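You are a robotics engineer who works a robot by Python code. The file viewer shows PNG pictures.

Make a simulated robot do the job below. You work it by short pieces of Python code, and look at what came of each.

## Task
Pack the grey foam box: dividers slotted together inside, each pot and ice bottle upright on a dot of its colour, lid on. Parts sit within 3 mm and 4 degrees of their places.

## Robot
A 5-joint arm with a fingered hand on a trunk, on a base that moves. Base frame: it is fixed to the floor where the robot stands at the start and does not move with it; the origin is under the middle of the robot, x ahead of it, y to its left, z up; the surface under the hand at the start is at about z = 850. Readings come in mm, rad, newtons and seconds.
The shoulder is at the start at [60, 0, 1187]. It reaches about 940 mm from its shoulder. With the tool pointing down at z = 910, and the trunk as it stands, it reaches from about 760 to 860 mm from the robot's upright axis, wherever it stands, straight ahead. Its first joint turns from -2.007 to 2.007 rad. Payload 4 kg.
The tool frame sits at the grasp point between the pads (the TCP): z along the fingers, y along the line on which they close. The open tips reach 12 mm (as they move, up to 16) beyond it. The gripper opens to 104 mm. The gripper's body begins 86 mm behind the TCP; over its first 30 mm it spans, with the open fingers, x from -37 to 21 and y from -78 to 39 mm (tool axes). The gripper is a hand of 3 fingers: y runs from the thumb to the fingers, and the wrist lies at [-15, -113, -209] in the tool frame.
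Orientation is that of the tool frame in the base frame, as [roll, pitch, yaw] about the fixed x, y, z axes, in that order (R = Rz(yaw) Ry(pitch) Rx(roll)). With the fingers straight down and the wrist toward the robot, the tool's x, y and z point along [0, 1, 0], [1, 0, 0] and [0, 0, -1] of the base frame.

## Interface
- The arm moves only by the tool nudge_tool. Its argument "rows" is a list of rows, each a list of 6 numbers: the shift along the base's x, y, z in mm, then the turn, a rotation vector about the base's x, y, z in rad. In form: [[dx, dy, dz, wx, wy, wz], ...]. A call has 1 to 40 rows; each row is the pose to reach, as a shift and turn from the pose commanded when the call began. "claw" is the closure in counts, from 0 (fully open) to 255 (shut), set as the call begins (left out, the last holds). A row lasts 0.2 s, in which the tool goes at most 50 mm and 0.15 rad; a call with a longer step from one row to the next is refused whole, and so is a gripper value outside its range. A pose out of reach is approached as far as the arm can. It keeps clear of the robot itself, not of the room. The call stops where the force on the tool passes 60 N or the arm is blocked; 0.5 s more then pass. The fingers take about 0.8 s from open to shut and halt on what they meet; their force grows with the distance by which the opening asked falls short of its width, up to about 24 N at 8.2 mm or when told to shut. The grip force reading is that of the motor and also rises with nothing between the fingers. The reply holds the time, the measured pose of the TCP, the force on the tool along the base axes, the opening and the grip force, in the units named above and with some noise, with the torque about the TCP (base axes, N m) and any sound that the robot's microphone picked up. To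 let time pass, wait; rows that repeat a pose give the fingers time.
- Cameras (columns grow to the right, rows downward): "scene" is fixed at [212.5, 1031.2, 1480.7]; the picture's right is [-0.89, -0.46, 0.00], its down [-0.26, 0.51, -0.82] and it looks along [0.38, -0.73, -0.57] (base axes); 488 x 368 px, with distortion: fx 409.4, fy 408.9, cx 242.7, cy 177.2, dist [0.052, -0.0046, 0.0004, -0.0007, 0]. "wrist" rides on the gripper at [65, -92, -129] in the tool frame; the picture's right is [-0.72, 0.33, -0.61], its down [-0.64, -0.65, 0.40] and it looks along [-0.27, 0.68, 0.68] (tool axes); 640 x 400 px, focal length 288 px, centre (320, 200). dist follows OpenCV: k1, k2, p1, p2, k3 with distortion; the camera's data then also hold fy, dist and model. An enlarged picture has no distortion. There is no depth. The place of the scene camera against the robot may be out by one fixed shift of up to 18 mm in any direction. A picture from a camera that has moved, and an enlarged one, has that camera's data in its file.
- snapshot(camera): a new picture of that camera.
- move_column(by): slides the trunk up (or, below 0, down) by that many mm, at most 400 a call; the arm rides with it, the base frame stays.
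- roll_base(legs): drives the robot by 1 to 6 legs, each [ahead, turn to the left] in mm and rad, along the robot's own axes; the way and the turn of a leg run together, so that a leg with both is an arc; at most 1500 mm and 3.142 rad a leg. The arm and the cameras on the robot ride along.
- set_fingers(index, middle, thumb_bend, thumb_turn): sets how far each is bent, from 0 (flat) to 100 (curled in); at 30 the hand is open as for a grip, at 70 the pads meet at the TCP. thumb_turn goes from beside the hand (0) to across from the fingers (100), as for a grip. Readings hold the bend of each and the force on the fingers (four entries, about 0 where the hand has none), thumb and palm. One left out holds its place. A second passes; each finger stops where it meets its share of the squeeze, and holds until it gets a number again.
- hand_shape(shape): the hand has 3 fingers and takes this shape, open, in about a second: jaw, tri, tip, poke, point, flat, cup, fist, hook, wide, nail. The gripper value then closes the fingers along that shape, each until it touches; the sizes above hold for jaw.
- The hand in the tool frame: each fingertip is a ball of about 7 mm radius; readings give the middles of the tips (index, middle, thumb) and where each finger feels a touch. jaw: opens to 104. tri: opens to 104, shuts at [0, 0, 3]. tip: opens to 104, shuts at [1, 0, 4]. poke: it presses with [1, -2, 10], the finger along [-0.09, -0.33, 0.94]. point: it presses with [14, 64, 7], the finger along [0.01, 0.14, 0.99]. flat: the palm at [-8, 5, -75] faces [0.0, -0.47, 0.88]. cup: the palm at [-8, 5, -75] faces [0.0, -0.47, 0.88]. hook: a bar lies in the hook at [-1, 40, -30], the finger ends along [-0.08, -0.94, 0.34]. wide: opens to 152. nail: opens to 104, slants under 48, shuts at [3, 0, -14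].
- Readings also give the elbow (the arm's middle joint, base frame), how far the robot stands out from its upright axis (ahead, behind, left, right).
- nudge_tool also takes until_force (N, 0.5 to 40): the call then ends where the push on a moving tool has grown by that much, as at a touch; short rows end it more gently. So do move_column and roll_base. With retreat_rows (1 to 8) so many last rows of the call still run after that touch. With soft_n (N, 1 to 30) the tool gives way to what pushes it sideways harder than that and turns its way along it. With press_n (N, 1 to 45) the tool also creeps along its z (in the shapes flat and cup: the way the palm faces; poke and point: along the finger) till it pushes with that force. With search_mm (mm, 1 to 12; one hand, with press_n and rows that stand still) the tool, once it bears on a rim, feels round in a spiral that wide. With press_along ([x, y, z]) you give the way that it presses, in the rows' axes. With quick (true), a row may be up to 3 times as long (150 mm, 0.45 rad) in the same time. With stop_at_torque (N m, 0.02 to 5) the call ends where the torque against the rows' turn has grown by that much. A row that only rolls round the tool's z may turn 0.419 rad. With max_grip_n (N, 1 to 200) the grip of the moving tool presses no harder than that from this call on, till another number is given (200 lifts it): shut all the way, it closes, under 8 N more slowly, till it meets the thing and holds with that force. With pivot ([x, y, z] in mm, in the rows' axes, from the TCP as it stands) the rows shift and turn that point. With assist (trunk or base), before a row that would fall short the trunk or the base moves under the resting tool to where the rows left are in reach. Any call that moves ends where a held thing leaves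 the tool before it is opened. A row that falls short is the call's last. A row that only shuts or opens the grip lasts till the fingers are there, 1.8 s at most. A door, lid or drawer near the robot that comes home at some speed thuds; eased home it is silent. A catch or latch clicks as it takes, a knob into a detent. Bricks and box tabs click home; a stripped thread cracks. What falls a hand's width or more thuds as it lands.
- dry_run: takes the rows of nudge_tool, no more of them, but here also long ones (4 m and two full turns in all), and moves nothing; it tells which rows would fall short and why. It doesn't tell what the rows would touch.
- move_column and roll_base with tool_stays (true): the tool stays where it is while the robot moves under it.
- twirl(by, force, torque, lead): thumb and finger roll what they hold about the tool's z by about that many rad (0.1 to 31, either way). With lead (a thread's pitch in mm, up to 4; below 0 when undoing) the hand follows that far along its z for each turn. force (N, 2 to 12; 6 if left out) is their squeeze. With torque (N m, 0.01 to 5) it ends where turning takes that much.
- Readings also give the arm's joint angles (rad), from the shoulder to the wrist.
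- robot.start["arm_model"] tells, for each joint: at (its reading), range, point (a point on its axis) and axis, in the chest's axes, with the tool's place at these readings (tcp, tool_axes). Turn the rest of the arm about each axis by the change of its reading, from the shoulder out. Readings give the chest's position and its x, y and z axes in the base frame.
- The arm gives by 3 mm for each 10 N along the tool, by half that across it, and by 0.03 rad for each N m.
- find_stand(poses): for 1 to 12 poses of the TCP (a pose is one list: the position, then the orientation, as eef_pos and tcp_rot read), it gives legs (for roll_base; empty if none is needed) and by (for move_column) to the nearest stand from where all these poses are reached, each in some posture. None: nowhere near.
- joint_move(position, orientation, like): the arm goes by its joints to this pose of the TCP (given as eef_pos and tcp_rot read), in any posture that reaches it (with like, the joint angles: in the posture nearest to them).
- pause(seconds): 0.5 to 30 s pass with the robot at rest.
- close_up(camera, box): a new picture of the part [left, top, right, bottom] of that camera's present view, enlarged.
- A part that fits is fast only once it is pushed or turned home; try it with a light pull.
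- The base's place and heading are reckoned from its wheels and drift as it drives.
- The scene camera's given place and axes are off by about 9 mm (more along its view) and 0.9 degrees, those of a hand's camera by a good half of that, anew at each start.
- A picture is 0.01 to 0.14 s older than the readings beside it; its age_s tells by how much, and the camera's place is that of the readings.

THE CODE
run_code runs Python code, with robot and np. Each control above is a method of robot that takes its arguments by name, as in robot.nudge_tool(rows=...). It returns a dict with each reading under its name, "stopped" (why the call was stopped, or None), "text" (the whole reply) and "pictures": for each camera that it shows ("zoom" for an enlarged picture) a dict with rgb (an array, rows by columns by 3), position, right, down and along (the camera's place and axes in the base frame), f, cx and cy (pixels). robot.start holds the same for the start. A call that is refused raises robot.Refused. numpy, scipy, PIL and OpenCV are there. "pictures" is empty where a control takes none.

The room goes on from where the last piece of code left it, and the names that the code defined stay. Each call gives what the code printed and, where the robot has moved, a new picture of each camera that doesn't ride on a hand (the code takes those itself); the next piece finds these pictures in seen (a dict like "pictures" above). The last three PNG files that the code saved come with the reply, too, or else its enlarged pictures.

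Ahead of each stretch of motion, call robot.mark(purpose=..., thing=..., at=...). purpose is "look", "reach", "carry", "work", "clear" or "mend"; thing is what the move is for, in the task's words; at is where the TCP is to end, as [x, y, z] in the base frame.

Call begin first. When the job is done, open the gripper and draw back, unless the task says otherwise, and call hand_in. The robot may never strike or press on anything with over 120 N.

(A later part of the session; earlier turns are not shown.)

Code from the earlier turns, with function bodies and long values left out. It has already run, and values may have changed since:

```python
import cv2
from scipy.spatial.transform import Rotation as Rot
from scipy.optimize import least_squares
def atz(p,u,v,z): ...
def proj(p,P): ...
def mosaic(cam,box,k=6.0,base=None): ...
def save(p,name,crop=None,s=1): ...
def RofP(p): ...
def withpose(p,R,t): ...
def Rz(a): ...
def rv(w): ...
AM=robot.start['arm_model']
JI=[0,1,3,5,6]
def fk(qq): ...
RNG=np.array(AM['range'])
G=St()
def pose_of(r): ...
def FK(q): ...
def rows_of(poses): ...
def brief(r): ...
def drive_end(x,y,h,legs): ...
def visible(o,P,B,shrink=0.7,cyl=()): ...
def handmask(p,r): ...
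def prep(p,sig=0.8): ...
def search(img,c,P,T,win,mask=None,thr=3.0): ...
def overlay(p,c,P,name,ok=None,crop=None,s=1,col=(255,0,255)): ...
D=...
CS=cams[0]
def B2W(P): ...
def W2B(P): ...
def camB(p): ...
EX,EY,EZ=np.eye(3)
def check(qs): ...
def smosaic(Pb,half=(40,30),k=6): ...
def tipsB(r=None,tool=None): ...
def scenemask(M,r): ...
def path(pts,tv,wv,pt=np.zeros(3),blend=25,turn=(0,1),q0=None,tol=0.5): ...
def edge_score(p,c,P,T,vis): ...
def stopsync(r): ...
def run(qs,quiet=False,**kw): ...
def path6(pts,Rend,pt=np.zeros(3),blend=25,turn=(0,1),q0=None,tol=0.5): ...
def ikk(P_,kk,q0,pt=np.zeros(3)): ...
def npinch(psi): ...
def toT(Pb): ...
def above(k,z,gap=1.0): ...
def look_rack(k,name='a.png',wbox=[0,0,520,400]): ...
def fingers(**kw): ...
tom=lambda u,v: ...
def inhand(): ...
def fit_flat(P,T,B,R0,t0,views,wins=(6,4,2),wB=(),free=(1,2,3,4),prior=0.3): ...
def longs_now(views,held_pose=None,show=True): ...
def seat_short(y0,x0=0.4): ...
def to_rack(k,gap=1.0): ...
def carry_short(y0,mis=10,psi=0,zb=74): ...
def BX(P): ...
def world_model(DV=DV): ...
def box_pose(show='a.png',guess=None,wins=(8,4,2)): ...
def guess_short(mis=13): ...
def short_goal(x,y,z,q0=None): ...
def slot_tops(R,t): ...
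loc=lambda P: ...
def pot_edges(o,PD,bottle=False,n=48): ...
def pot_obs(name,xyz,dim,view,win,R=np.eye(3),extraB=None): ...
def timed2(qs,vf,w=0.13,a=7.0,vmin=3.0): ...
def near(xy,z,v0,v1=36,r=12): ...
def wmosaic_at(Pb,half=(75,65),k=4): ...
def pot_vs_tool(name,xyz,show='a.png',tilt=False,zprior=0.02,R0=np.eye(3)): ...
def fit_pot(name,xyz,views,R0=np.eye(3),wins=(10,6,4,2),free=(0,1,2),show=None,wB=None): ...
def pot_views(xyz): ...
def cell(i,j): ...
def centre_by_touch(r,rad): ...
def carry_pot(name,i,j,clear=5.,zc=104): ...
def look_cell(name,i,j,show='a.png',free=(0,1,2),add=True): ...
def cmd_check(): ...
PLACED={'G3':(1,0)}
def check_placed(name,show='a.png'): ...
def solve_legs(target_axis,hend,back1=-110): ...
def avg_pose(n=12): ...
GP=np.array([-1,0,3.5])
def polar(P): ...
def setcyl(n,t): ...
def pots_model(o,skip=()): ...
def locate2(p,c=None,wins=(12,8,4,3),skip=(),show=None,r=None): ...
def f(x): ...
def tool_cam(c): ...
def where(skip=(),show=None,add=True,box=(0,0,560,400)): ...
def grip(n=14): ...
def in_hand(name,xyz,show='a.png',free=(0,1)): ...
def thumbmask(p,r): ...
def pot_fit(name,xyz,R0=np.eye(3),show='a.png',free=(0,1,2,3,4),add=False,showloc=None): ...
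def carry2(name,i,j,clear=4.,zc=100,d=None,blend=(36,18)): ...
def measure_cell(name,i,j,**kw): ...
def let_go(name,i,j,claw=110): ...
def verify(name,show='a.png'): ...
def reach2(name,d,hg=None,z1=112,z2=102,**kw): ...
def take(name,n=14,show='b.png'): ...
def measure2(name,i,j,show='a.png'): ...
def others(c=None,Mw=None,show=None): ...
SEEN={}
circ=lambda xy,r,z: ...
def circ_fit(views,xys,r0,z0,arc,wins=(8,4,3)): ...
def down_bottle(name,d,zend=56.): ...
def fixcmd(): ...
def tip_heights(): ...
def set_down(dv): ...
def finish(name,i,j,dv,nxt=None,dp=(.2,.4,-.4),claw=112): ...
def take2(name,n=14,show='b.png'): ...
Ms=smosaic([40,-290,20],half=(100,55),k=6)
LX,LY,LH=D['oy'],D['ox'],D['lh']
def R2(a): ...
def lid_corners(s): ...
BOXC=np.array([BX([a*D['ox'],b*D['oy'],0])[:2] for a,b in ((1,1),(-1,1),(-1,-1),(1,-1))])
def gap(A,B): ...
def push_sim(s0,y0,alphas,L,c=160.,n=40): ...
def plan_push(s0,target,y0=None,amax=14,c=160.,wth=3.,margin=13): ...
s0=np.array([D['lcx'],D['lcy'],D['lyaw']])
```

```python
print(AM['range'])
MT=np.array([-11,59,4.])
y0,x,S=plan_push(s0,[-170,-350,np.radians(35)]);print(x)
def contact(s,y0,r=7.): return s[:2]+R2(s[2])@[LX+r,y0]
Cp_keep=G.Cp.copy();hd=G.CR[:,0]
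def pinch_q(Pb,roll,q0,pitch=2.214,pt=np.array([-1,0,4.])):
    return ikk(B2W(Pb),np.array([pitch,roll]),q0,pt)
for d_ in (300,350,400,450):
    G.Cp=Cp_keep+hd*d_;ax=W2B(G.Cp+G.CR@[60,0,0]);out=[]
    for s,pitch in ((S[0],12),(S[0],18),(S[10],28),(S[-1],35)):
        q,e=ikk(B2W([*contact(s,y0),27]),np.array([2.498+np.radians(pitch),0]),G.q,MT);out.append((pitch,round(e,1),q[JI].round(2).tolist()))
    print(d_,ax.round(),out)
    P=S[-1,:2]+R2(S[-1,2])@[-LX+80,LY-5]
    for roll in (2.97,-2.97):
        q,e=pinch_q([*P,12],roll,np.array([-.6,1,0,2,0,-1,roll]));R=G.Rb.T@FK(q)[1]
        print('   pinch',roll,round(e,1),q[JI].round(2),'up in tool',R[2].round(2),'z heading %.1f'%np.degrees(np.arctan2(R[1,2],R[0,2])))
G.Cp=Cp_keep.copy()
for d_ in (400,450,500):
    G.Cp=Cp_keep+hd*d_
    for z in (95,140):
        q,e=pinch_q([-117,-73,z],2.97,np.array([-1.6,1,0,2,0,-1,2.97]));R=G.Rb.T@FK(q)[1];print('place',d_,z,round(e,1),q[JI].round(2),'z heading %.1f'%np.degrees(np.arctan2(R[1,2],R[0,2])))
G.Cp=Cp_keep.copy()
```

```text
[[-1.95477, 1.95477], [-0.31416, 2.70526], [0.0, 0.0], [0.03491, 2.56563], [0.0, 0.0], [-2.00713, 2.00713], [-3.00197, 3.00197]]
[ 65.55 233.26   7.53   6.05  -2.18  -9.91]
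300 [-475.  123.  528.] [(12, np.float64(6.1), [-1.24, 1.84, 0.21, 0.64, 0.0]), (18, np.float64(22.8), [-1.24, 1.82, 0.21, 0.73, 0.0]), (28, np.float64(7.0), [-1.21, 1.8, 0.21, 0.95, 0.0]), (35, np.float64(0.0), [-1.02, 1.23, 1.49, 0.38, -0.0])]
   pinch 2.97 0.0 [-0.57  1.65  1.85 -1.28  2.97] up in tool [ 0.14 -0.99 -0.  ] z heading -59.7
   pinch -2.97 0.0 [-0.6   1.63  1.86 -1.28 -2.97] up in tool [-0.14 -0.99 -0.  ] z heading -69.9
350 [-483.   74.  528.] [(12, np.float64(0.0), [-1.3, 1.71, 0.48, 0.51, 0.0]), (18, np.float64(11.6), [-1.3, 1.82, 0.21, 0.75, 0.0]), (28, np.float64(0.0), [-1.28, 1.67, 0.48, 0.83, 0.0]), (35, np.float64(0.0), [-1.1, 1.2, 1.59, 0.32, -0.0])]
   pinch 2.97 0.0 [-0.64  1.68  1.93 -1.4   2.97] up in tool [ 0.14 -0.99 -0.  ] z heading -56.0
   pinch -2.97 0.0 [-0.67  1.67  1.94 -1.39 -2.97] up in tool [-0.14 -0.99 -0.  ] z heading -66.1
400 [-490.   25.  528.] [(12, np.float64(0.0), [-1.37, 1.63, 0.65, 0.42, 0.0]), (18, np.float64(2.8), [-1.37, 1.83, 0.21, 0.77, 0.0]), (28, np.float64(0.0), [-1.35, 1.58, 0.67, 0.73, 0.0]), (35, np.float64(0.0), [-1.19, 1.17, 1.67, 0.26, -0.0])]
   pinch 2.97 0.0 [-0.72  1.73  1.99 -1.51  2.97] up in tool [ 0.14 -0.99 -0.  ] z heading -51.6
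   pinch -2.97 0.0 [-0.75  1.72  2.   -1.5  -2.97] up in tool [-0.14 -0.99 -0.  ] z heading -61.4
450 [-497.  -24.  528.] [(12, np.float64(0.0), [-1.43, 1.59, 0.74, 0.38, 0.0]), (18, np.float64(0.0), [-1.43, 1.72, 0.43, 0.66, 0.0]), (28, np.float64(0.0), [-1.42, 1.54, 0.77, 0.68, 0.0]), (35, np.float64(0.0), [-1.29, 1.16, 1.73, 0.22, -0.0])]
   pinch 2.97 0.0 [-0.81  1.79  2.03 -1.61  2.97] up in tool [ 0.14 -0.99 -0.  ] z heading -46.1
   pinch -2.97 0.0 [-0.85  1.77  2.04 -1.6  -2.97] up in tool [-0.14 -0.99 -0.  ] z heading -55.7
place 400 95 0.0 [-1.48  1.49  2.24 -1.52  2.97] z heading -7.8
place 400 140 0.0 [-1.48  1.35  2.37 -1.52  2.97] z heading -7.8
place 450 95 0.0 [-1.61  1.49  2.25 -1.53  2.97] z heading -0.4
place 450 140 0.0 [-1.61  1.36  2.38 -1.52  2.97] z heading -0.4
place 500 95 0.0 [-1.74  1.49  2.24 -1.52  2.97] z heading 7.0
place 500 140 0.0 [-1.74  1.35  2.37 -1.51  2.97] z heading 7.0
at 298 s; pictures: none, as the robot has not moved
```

```python
p0=W2B(G.p+G.R@GP);tgt=p0+[-25,45,0];tgt[2]=175
robot.mark(purpose='clear',thing='red pot',at=list(map(float,B2W(tgt))))
qa=path([B2W([p0[0],p0[1],135]),B2W(tgt)],EZ,-EZ,pt=GP,blend=35)
qs=timed2(qa,lambda p,u:36,a=7)
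if check(qs): r=run(qs)
g,d=where(show='a.png',box=(0,0,640,400));others()
box_pose(show='b.png');G.boxR,G.boxt=Rz(np.radians(.2)),np.array([-3.72,-.75,0])
```

```text
8 rows: every row is in reach
t 300.2 stopped None | pos [574.2, 281.2, 1039.1] cmd [ 575.4  280.6 1040.4] | F [0.1, -1.0, 1.4] T [0.0, -0.04, -0.01] | open 59.1 grip 0.0 [0.0, 0.0, 0.0, 0.0, 0.0, 0.1] | q [-0.904, 1.096, 0.0, 1.398, 0.0, 0.009, 0.002] {"joints allow a turn about the tool's z of": [0.0, 0.0]}
locate (562, 0.44) [ 22.28  65.35 317.27] moved [-0.81  0.37  1.13]
grasp point [ 38.75 -56.22 175.07] minus commanded [0.04 1.42 0.07] turn mrad [7.44 2.88 0.06]
   B2 [-0.04 -0.16] ([57], 0.55)
   B1 [-1.33 -0.88] ([91], 0.29)
   G2 [-0.29  0.87] ([72], 0.52)
   R1 [-0.37  1.94] ([35], 0.66)
   R3 [-0.58  0.85] ([28], 0.35)
   Y1 [-0.6  1.4] ([72], 0.64)
   R2 [0.02 0.72] ([69], 0.38)
box yaw 0.21 deg shift [-3.77 -1.12  0.  ] res 0.31
at 300 s; pictures: scene, a.png, b.png
```

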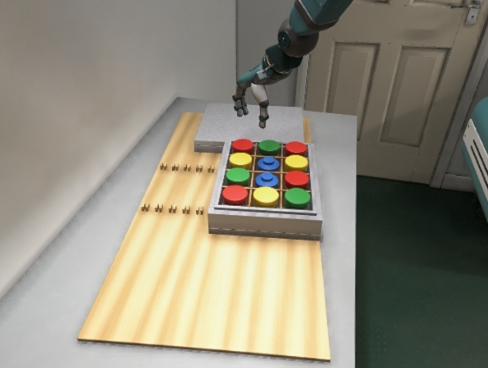

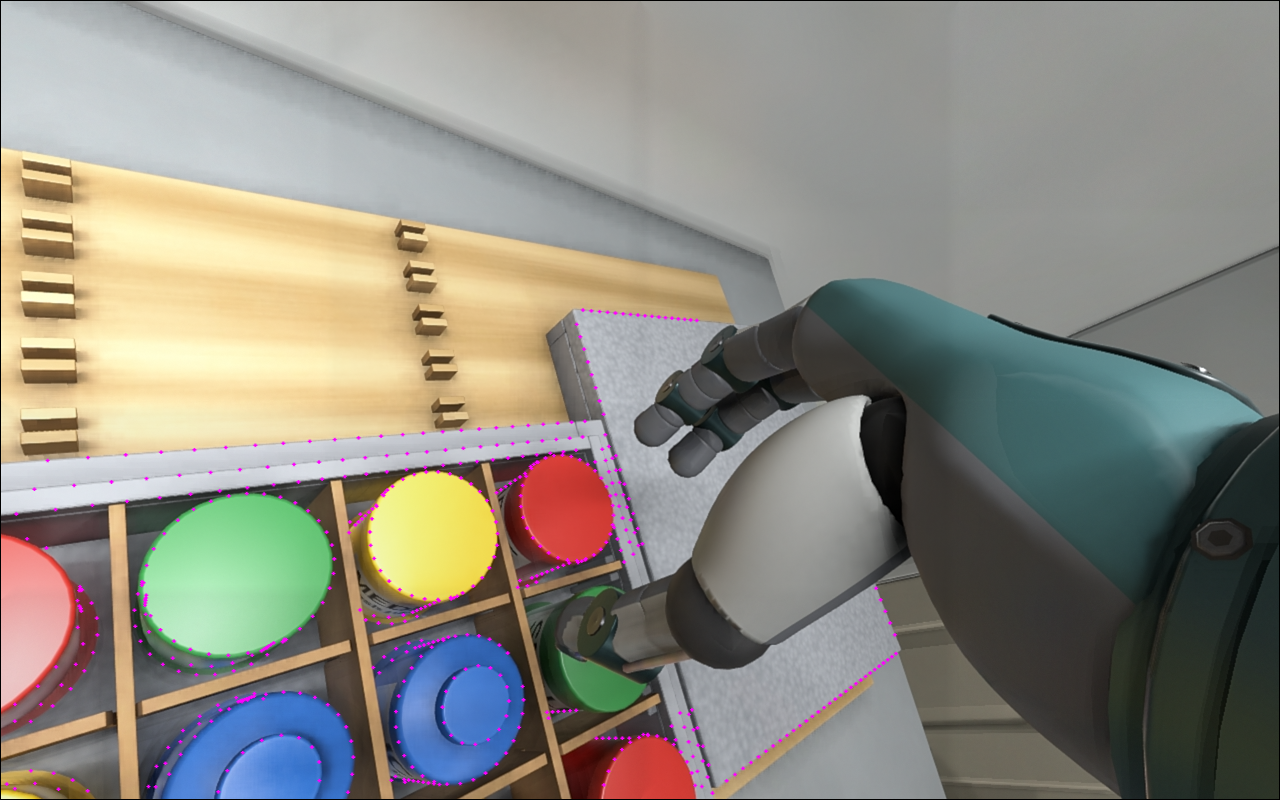

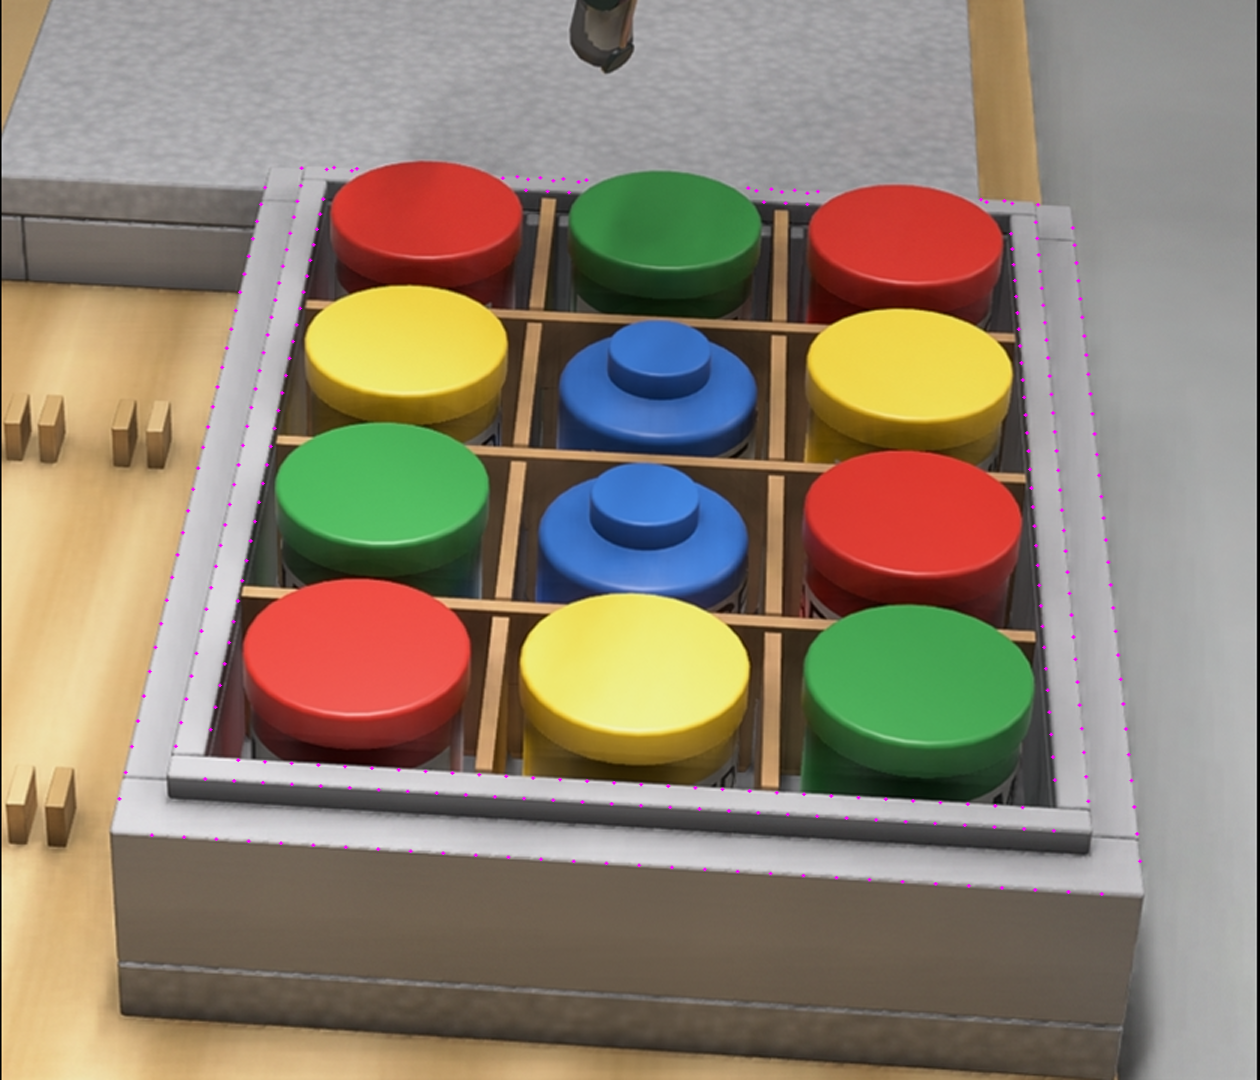

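```python
Mb=G.Mb;m=scenemask(Mb,G.r)
for n,(i,j) in PLACED.items():
    c0=cell(i,j);R_,t_,st=fit_pot(n,c0,[(Mb,Mb,m)],free=(0,1),wins=(5,3,2));print(n,(i,j),(t_-c0)[:2],st)
save(mosaic('wrist',[0,230,140,370],k=5),'a.png')
```

```text
G3 (1, 0) [-0.3  -0.68] ([60], 0.2)
G1 (0, 3) [-0.01 -1.9 ] ([63], 0.36)
R4 (0, 2) [ 0.09 -0.19] ([62], 0.34)
Y3 (0, 1) [-0.31 -0.48] ([60], 0.49)
Y2 (1, 3) [0.02 0.19] ([60], 0.65)
B2 (1, 2) [ 0.22 -1.42] ([66], 0.35)
B1 (1, 1) [-1.13 -1.67] ([72], 0.24)
G2 (2, 2) [-0.45 -0.2 ] ([62], 0.28)
R1 (2, 3) [-0.93  0.23] ([63], 0.34)
R3 (0, 0) [-0.56  0.63] ([59], 0.23)
Y1 (2, 1) [-0.54  0.68] ([61], 0.48)
R2 (2, 0) [-0.06  0.46] ([61], 0.19)
at 300 s; pictures: a.png
```

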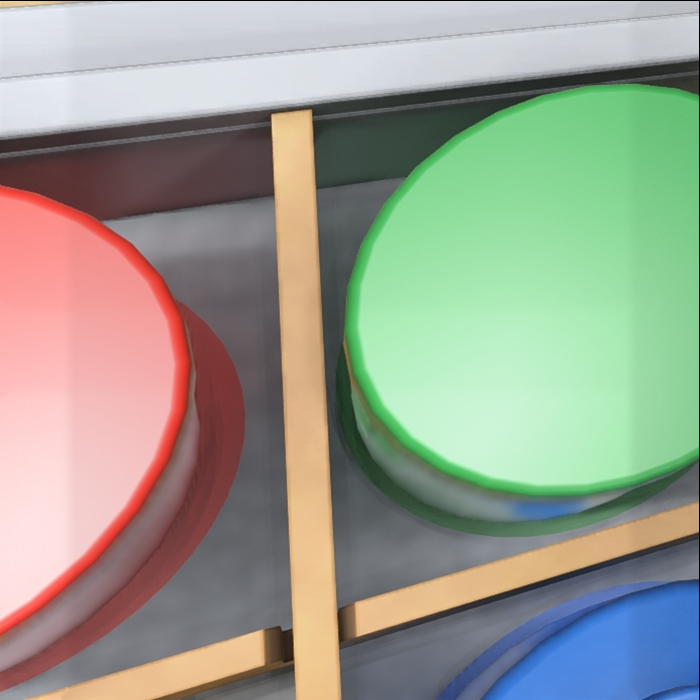

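```python
robot.mark(purpose='reach',thing='lid',at=list(map(float,B2W([165,-205,40]))))
def drive(legs):
    h0=np.arctan2(G.CR[1,0],G.CR[0,0]);x0=G.Cp[:2].copy()
    r=robot.roll_base(legs=legs);G.r=r;G.log.append(r);print(r['stopped'],r['robot x, y, heading'],r['chest position'],r['eef_pos'],r['joint angles'],r['force'])
    X,Y,H=drive_end(*x0,h0,legs);print('expected',X,Y,H)
    d=robot.dry_run(rows=[[0]*6]);F=np.array(d['fingertips at the last pose, as now bent (base frame)']);p0,R0=fk(G.q);tip=p0+R0@np.mean(r['fingertips'],0)
    A=np.array(r['chest axes']);h=np.arctan2(A[0,1]-A[1,0],A[0,0]+A[1,1]);Rm=pose_of(r)[1]
    def f(x):
        P=np.r_[x[:2],0]+Rz(x[2])@tip
        return np.r_[(P[:2]-F.mean(0)[:2])/.4,(x[:2]-r['chest position'][:2])/.9,(x[:2]-r['robot x, y, heading'][:2])/.9,(x[2]-r['robot x, y, heading'][2])/.003,(x[2]-h)/.003,Rot.from_matrix(Rz(x[2])@R0@Rm.T).as_rotvec()[2]/.005]
    s=least_squares(f,[X,Y,H]);G.CR=Rz(s.x[2]);G.Cp[:2]=s.x[:2];G.p,G.R=FK(G.q);print('fit',s.x,np.degrees(s.x[2]),s.fun.round(1));cmd_check()
    return r
r=drive([[390.,0.]])
Mw=mosaic('wrist',[0,0,640,400],k=2);c=camB(Mw);P,T,B=world_model();overlay(Mw,c,P,'a.png')
Ms=smosaic(tipsB().mean(0),half=(40,30));overlay(Ms,Ms,tipsB(),'b.png',s=2)
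```

```text
None [36.1, 204.3, -1.29] [38.6, 206.5, 1387.1] [686.0, -91.2, 1040.4] [-0.904, 1.096, 0.0, 1.396, 0.0, 0.012, 0.002] [0.1, -0.7, -0.6]
expected 36.406362330892705 202.16125740477287 -1.290933483439134
fit [ 39.06 204.31  -1.29] -74.05537366384624 [-1.7  1.1  0.5 -2.4  3.3  0.  -0.8 -0.8  0.4]
every row is in reach | commanded minus mine [ 0.68 -0.43  0.29]
at 303 s; pictures: scene, a.png, b.png
```

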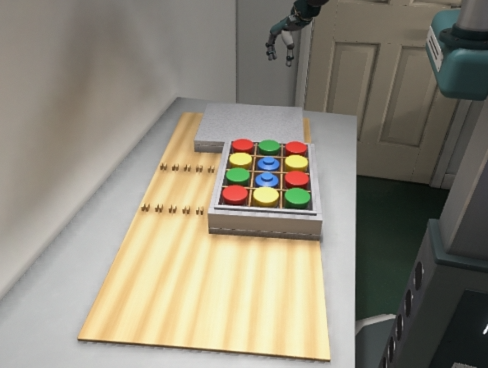

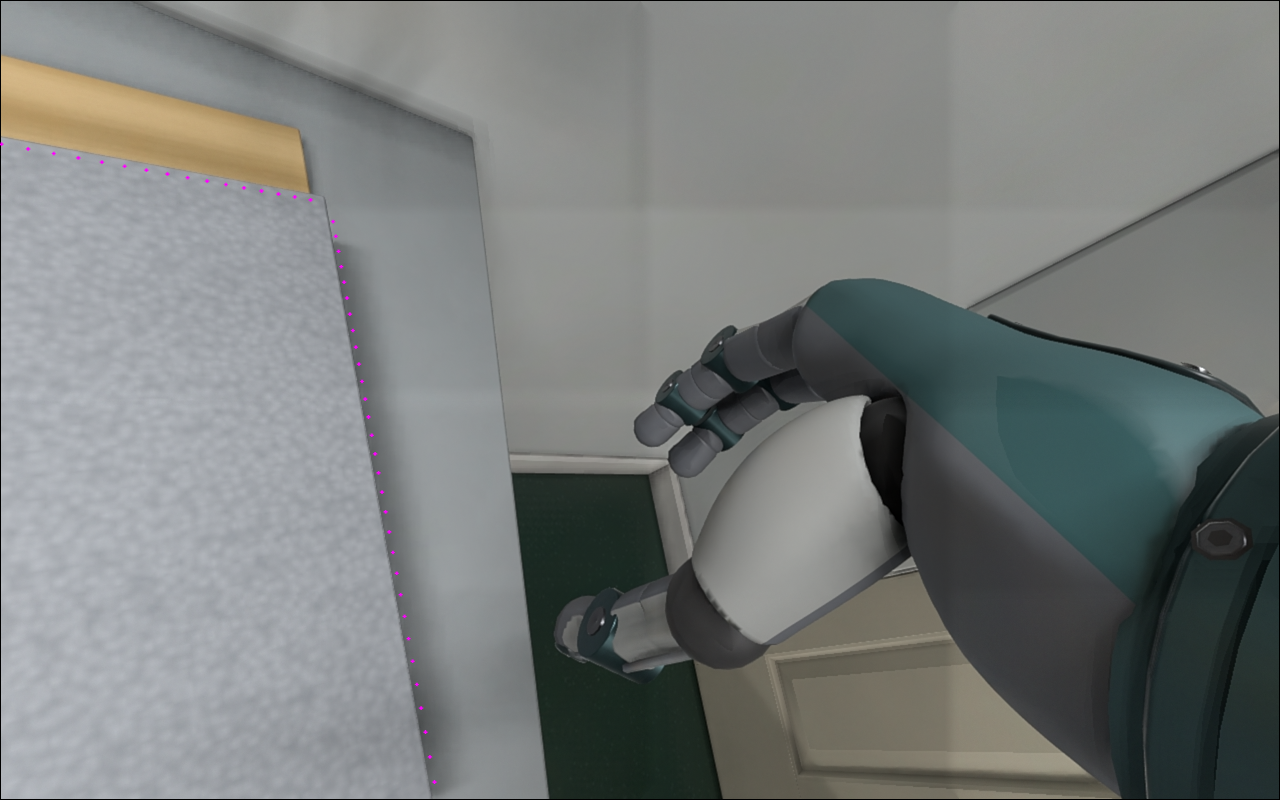

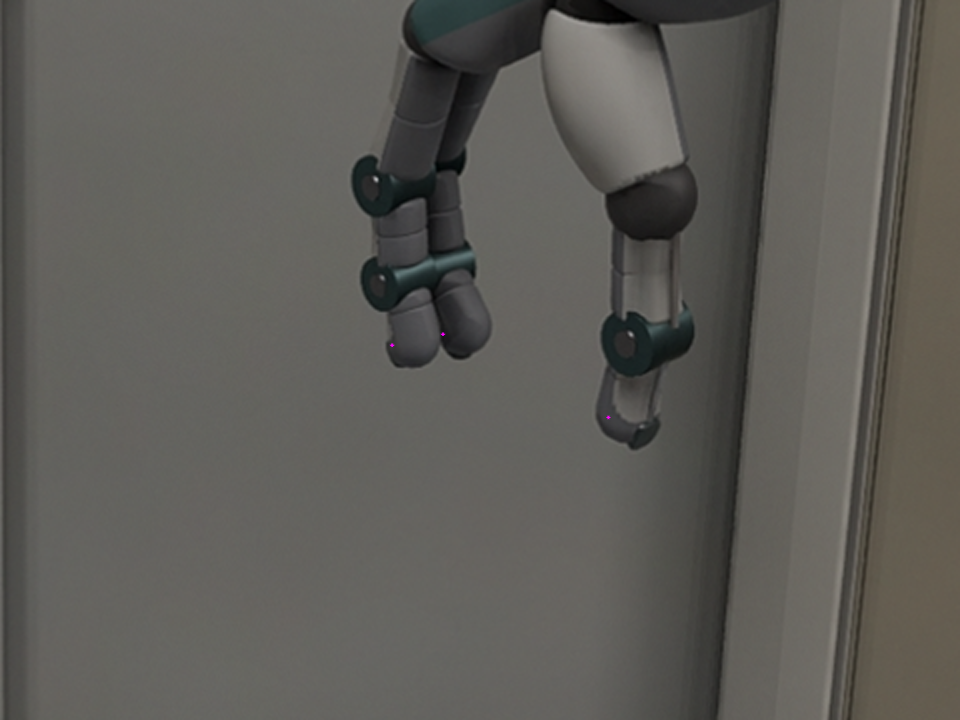

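```python
def stand_fit(Mw,wins=(12,7,4,3),extra=None,show=None,prior=(.02,.02,.05)):
    """x, y and heading of the stand from the model's edges in a wrist picture (height and tilt as the arm reads)"""
    P,T,B=world_model();c=camB(Mw);vis=visible(c['position'],P,B,cyl=G.cyl.values());P2,T2,v2=pots_model(c['position'])
    P=np.vstack([P,P2]);T=np.vstack([T,T2]);vis=np.r_[vis,v2];m=handmask(Mw,G.r)
    if extra is not None: m=m|extra
    Rb0,tb0=G.Rb.copy(),G.tb.copy();piv=G.Cp*[1,1,0]
    def put(x): Rr=Rz(x[2]/500);G.Rb=Rr@Rb0;G.tb=piv+Rr@(tb0-piv)+[x[0],x[1],0];return camB(Mw)
    x=np.zeros(3)
    for w in wins:
        ok,uv,n=search(prep(Mw),put(x),P,T,w,m);ok&=vis
        s=least_squares(lambda x:np.r_[((proj(put(x),P[ok])-uv[ok])*n[ok]).sum(1),x*prior],x,loss='cauchy',f_scale=max(.8,w/5));x=s.x
    c=put(x);print('stand moved',x[:2],'%.2f deg'%np.degrees(x[2]/500),ok.sum(),np.median(np.abs(s.fun)).round(2))
    if show: overlay(Mw,c,P,show,ok)
    return c
G.stand=3
c=stand_fit(Mw,show='a.png');overlay(Ms,Ms,tipsB(),'b.png',s=2)
print('table right end',[atz(c,u,v,-6).round(1) for u,v in ((473,138),(510,460),(548,798))],'board corner',atz(c,299,129,0))
S0c=withpose(robot.snapshot(camera='scene')['pictures']['scene'],RofP(CS),CS['position'])
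M=smosaic([-270,-400,0],half=(50,40));save(M,'c.png',s=1.5);G.Mt=M
print('axis',W2B(G.Cp+G.CR@[60,0,0]),np.degrees(np.arctan2(*(G.Rb.T@G.CR[:,0])[[1,0]])))
```

```text
stand moved [2.3  3.01] 0.08 deg 45 0.18
table right end [array([ 335.1, -549.9,   -6. ]), array([  56.7, -511. ,   -6. ]), array([-130.6, -484.3,   -6. ])] board corner [ 290.77 -416.48    0.  ]
axis [-488.57   34.27  527.97] -98.6453676088433
at 303 s; pictures: a.png, b.png, c.png
```

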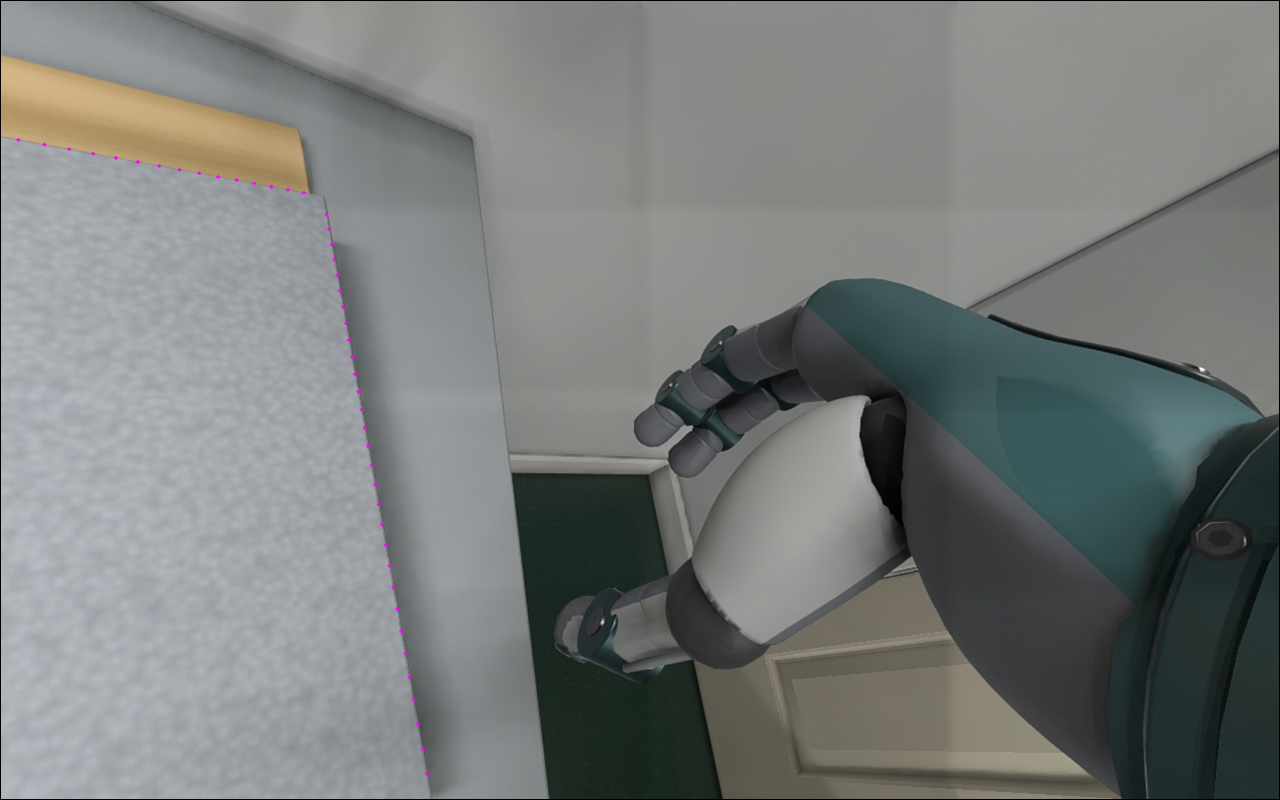

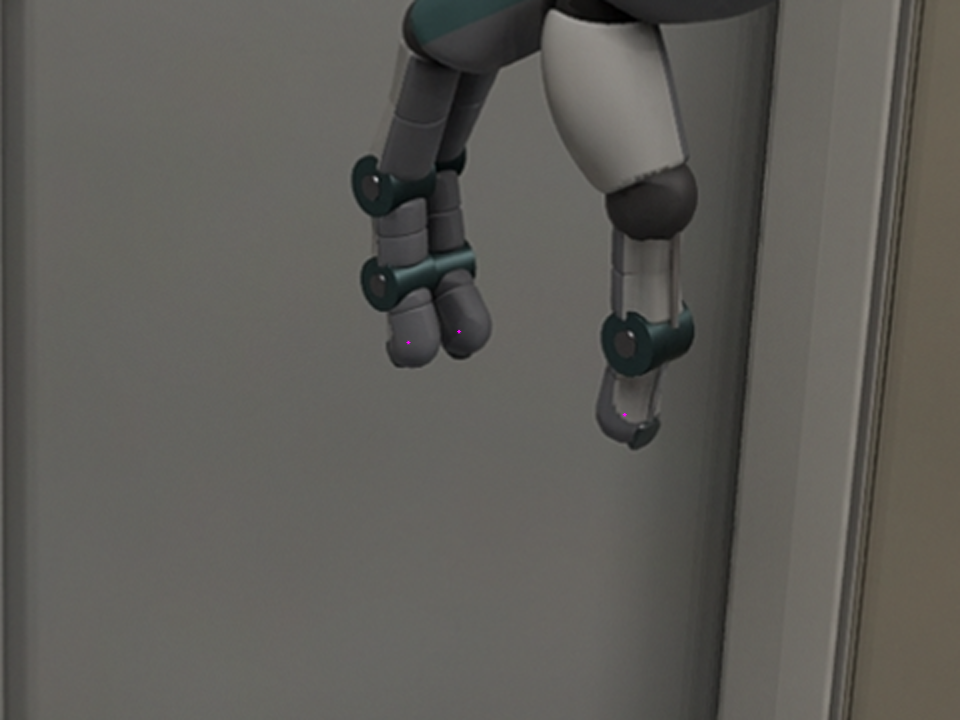

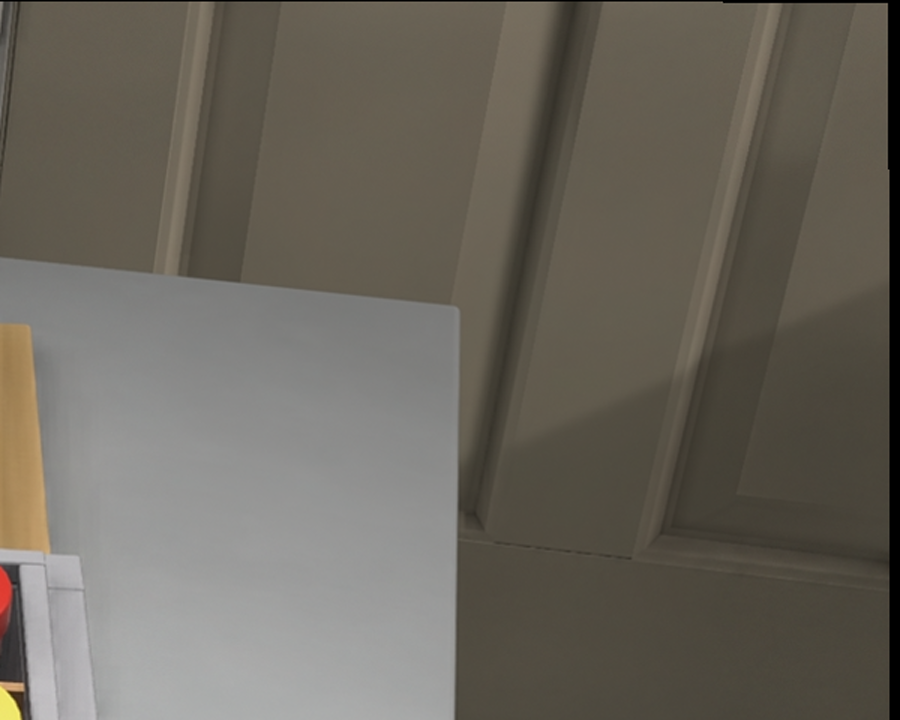

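```python
print('table corner',atz(G.Mt,459/1.5,307/1.5,-6),'front edge',atz(G.Mt,456/1.5,718/1.5,-6))
y0,xp,S=plan_push(s0,[-168,-350,np.radians(35)]);print(xp,S[-1,:2],np.degrees(S[-1,2]))
ZT=28.;P0=np.array([*contact(S[0],y0,r=15),ZT]);m0=W2B(G.p+G.R@MT)
qe,e=ikk(B2W(P0),np.array([2.498+np.radians(12),0]),G.q,MT);print(e,qe)
robot.mark(purpose='reach',thing='lid',at=list(map(float,FK(qe)[0])))
qa=path6([B2W([P0[0],P0[1],105]),B2W(P0)],qe,pt=MT,blend=45,turn=(0,.8))
qs=timed2(qa,lambda p,u:42 if u<.85 else 16,a=7)
if check(qs): r=run(qs,claw=0)
print(r['fingertips'],tipsB())
Mw=mosaic('wrist',[0,0,640,400],k=2);c=camB(Mw);P,T,B=world_model();overlay(Mw,c,P,'a.png')
Ms=smosaic([120,-260,30],half=(70,45));overlay(Ms,Ms,tipsB(),'b.png',s=1.5)
```

```text
table corner [-282.86 -454.91   -6.  ] front edge [-245.12 -176.81   -6.  ]
[ 66.38 231.34   7.63   6.16  -2.07  -9.77] [-167.99 -353.65] 32.900393110693486
1.6327029041328827e-13 [-1.37  1.69  0.    0.53  0.    0.49  0.  ]
16 rows: every row is in reach
trunk moved [38.8, 204.9, 1388.3] [  39.06  204.31 1392.6 ]
t 306.4 stopped None | pos [758.6, 212.4, 903.7] cmd [758.3 212.9 905.1] | F [-0.6, -0.9, 0.2] T [0.02, -0.02, -0.01] | open 96.9 grip 0.1 [0.0, 0.1, 0.1, 0.1, 0.0, 0.1] | q [-1.361, 1.695, 0.0, 0.496, 0.0, 0.529, 0.0] {"joints allow a turn about the tool's z of": [0.0, 0.0]}
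[[6.4, 59.1, 2.0], [-10.5, 57.7, 3.8], [-0.2, -58.9, 1.8]] [[ 228.37 -210.61   27.76]
 [ 220.85 -225.7    26.31]
 [ 119.21 -176.79   54.14]]
at 309 s; pictures: scene, a.png, b.png
```

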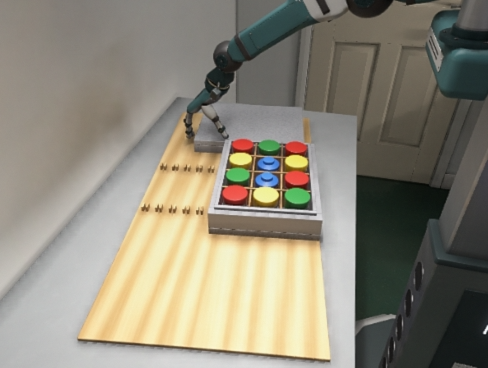

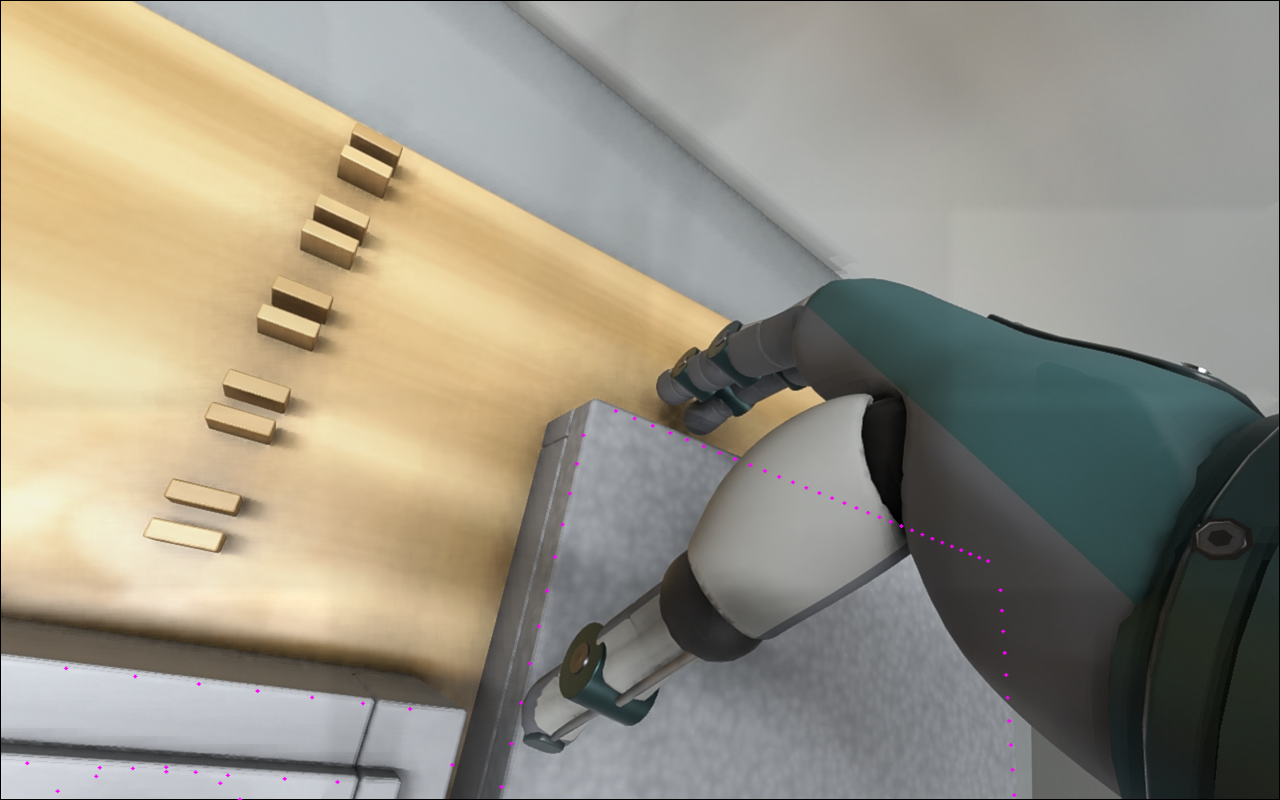

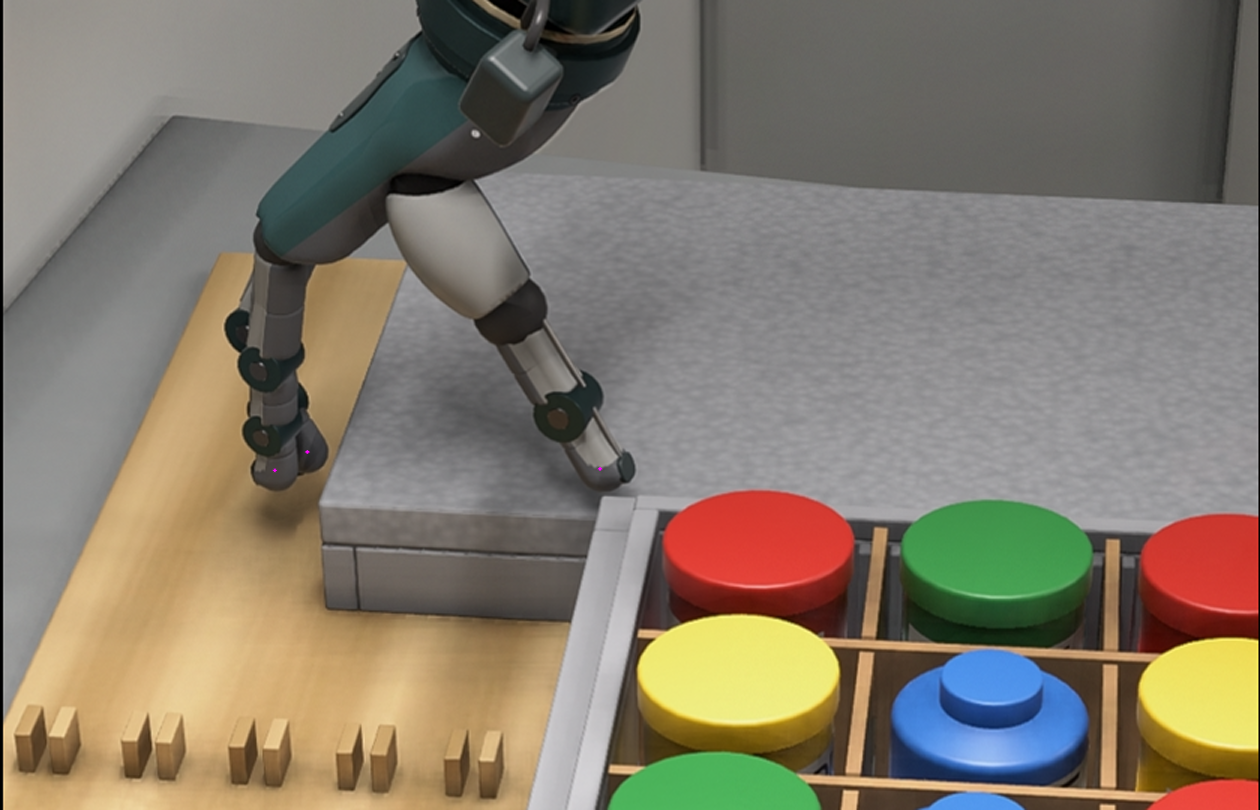

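```python
G.Cp[2]=1392.6;G.q=qs[-1].copy();G.p,G.R=FK(G.q)
def run(qs,quiet=False,**kw):
    poses=[FK(q) for q in qs];rows=rows_of(poses)
    r=robot.nudge_tool(rows=rows,**kw);G.r=r;G.log.append(r)
    if r['stopped'] or 'short' in r['text']: print('TEXT',r['text'][:300].replace('\n',' | '));stopsync(r)
    else: G.p,G.R=poses[-1];G.q=qs[-1].copy()
    if abs(r['chest position'][2]+3.5-G.Cp[2])>6: print('TRUNK MOVED',r['chest position'],G.Cp)
    if not quiet: brief(r)
    return r
c=stand_fit(Mw,wins=(8,4,3))
def lid_model(n=26):
    P=[];T=[];C=np.array([[LX,LY],[-LX,LY],[-LX,-LY],[LX,-LY]]);u=np.linspace(.03,.97,n)[:,None]
    for z in (LH,0.):
        for i in range(4):
            a,b=np.r_[C[i],z],np.r_[C[(i+1)%4],z];P.append(a+(b-a)*u);T.append(np.tile((b-a)/np.linalg.norm(b-a),(n,1)))
    for i in range(4): P.append(np.c_[np.tile(C[i],(4,1)),np.linspace(5,LH-5,4)]);T.append(np.tile(EZ,(4,1)))
    return np.vstack(P),np.vstack(T),[([-LX,-LY,0],[LX,LY,LH])]
LP,LT,LB=lid_model()
def armmask(M,r):
    m=scenemask(M,r).astype(np.uint8);p,R=pose_of(r);w=W2B(p+R@[-15,-113,-209.]);e=W2B(r['elbow']);s=W2B(G.Cp+G.CR@[60,0,0])
    for a,b in ((w,e),(e,s)):
        for u in np.linspace(0,1,14):
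            X=a+(b-a)*u;uv=proj(M,X)[0];cv2.circle(m,(int(uv[0]),int(uv[1])),int(M['f']*56/((X-M['position'])@M['along'])),1,-1)
    return m>0
def lid_fit(R0,t0,views,free=(2,3,4),wins=(10,6,4,2),show=None,coarse=None,prior=.02):
    wB=[([-D['ox']-4,-D['oy']-1,0],[D['ox']-4,D['oy']-1,D['hw']]),([-110,-141,0],[103,140,66.4]),([-99,-129,0],[91,128,78.2])] if G.boxhides else []
    def vis(R,t,v):
        p,c,m=v;X=LP@R.T+t;ok=visible(R.T@(c['position']-t),LP,LB,shrink=.25)&visible(c['position'],X,wB)&((X-c['position'])@c['along']>20)
        uv=proj(c,X).round().astype(int);ok&=(uv[:,0]>0)&(uv[:,0]<m.shape[1])&(uv[:,1]>0)&(uv[:,1]<m.shape[0]);ok[ok]&=~m[uv[ok,1],uv[ok,0]];return ok
    if coarse:
        da,dd=coarse;oks=[vis(R0,t0,v) for v in views];[prep(v[0]) for v in views]
        best=max(((sum(edge_score(v[0],v[1],LP@(Rz(a)@R0).T+t0+[dx,dy,0],LT@(Rz(a)@R0).T,ok) for v,ok in zip(views,oks) if ok.any()),a,dx,dy) for a in np.radians(np.arange(-da,da+.1,.75)) for dx in np.arange(-dd,dd+.1,2) for dy in np.arange(-dd,dd+.1,2.5)))
        print('coarse',np.degrees(best[1]).round(1),best[2:]);R0=Rz(best[1])@R0;t0=t0+[best[2],best[3],0]
    x=np.zeros(len(free))
    def pose(x):
        y=np.zeros(6);y[list(free)]=x;return rv(y[:3]/150)@R0,t0+y[3:]
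    for w in wins:
        R,t=pose(x);obs=[]
        for v in views:
            ok,uv,n=search(prep(v[0]),v[1],LP@R.T+t,LT@R.T,w,v[2],thr=2.5);ok&=vis(R,t,v);obs.append((v[1],ok,uv[ok],n[ok]))
        def f(x):
            R,t=pose(x);return np.concatenate([((proj(c,LP[ok]@R.T+t)-uv)*n).sum(1) for c,ok,uv,n in obs if ok.any()]+[x*prior])
        s=least_squares(f,x,loss='cauchy',f_scale=max(.6,w/5));x=s.x
    R,t=pose(x);print('lid centre',t,'yaw %.2f'%np.degrees(np.arctan2(R[1,0],R[0,0])),'tilt',np.degrees(R[:2,2]),[int(o[1].sum()) for o in obs],np.median(np.abs(s.fun)).round(2))
    if show:
        for v,o,nm in zip(views,obs,show): overlay(v[0],v[1],LP@R.T+t,nm,o[1],s=min(1.5,1300/v[0]['rgb'].shape[1]))
    G.lR,G.lt=R,t;return R,t
def lid_views(t,half=(90,55)):
    Ms=smosaic(np.array(t)+[0,0,20],half=half);Mw=mosaic('wrist',[0,0,640,400],k=2);G.Mw=Mw;G.Ms=Ms
    return [(Ms,Ms,armmask(Ms,G.r)),(Mw,camB(Mw),handmask(Mw,G.r))]
G.boxhides=True;G.lid=False
def push_rows(S,y0,k1,pitch0,pitch1,v=20):
    qa=[G.q.copy()];q=G.q
    pts=[W2B(G.p+G.R@MT)]+[np.array([*contact(s,y0,r=6.7),ZT]) for s in S[:k1+1]]
    if np.linalg.norm(pts[1]-pts[0])<2.5: del pts[1]
    L=np.r_[0,np.cumsum(np.linalg.norm(np.diff(pts,axis=0),axis=1))];pts=np.array(pts)
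    for l in np.linspace(0,L[-1],int(L[-1]/3)+2)[1:]:
        u=l/L[-1];q,e=ikk(B2W([np.interp(l,L,pts[:,j]) for j in range(3)]),np.array([2.498+np.radians(pitch0+(pitch1-pitch0)*u),0]),q,MT);assert e<.3,(e,u);qa.append(q)
    return timed2(qa,lambda p,u:v if u>.1 else v*.45,a=3.5,vmin=3)
robot.mark(purpose='work',thing='lid',at=list(map(float,B2W([*contact(S[-1],y0),60]))))
qs=push_rows(S,y0,18,12,29);print(min(q[3] for q in qs))
if check(qs):
    r=run(qs);s=S[18];print('predicted',s[:2],np.degrees(s[2]))
    V=lid_views([*s[:2],0]);R_,t_=lid_fit(Rz(s[2]),np.array([*s[:2],0]),V,coarse=(4.5,8),show=('a.png','b.png'))
```

```text
stand moved [1.03 0.3 ] 0.01 deg 28 0.3
0.5643298284353019
11 rows: every row is in reach
t 312.4 stopped None | pos [647.5, 170.6, 921.4] cmd [647.5 171.6 921. ] | F [0.1, 0.1, -0.4] T [-0.04, -0.01, 0.01] | open 96.9 grip 0.0 [0.0, 0.1, 0.0, 0.0, 0.0, 0.0] | q [-1.306, 1.408, 0.0, 1.031, 0.0, 0.574, 0.002] {"joints allow a turn about the tool's z of": [0.0, 0.0]}
predicted [ -47.15 -314.21] 11.539762591949554
coarse 4.5 (np.float64(8.0), np.float64(-8.0))
lid centre [ -38.48 -322.65    0.  ] yaw 16.39 tilt [0. 0.] [73, 24] 0.42
at 315 s; pictures: scene, a.png, b.png
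```

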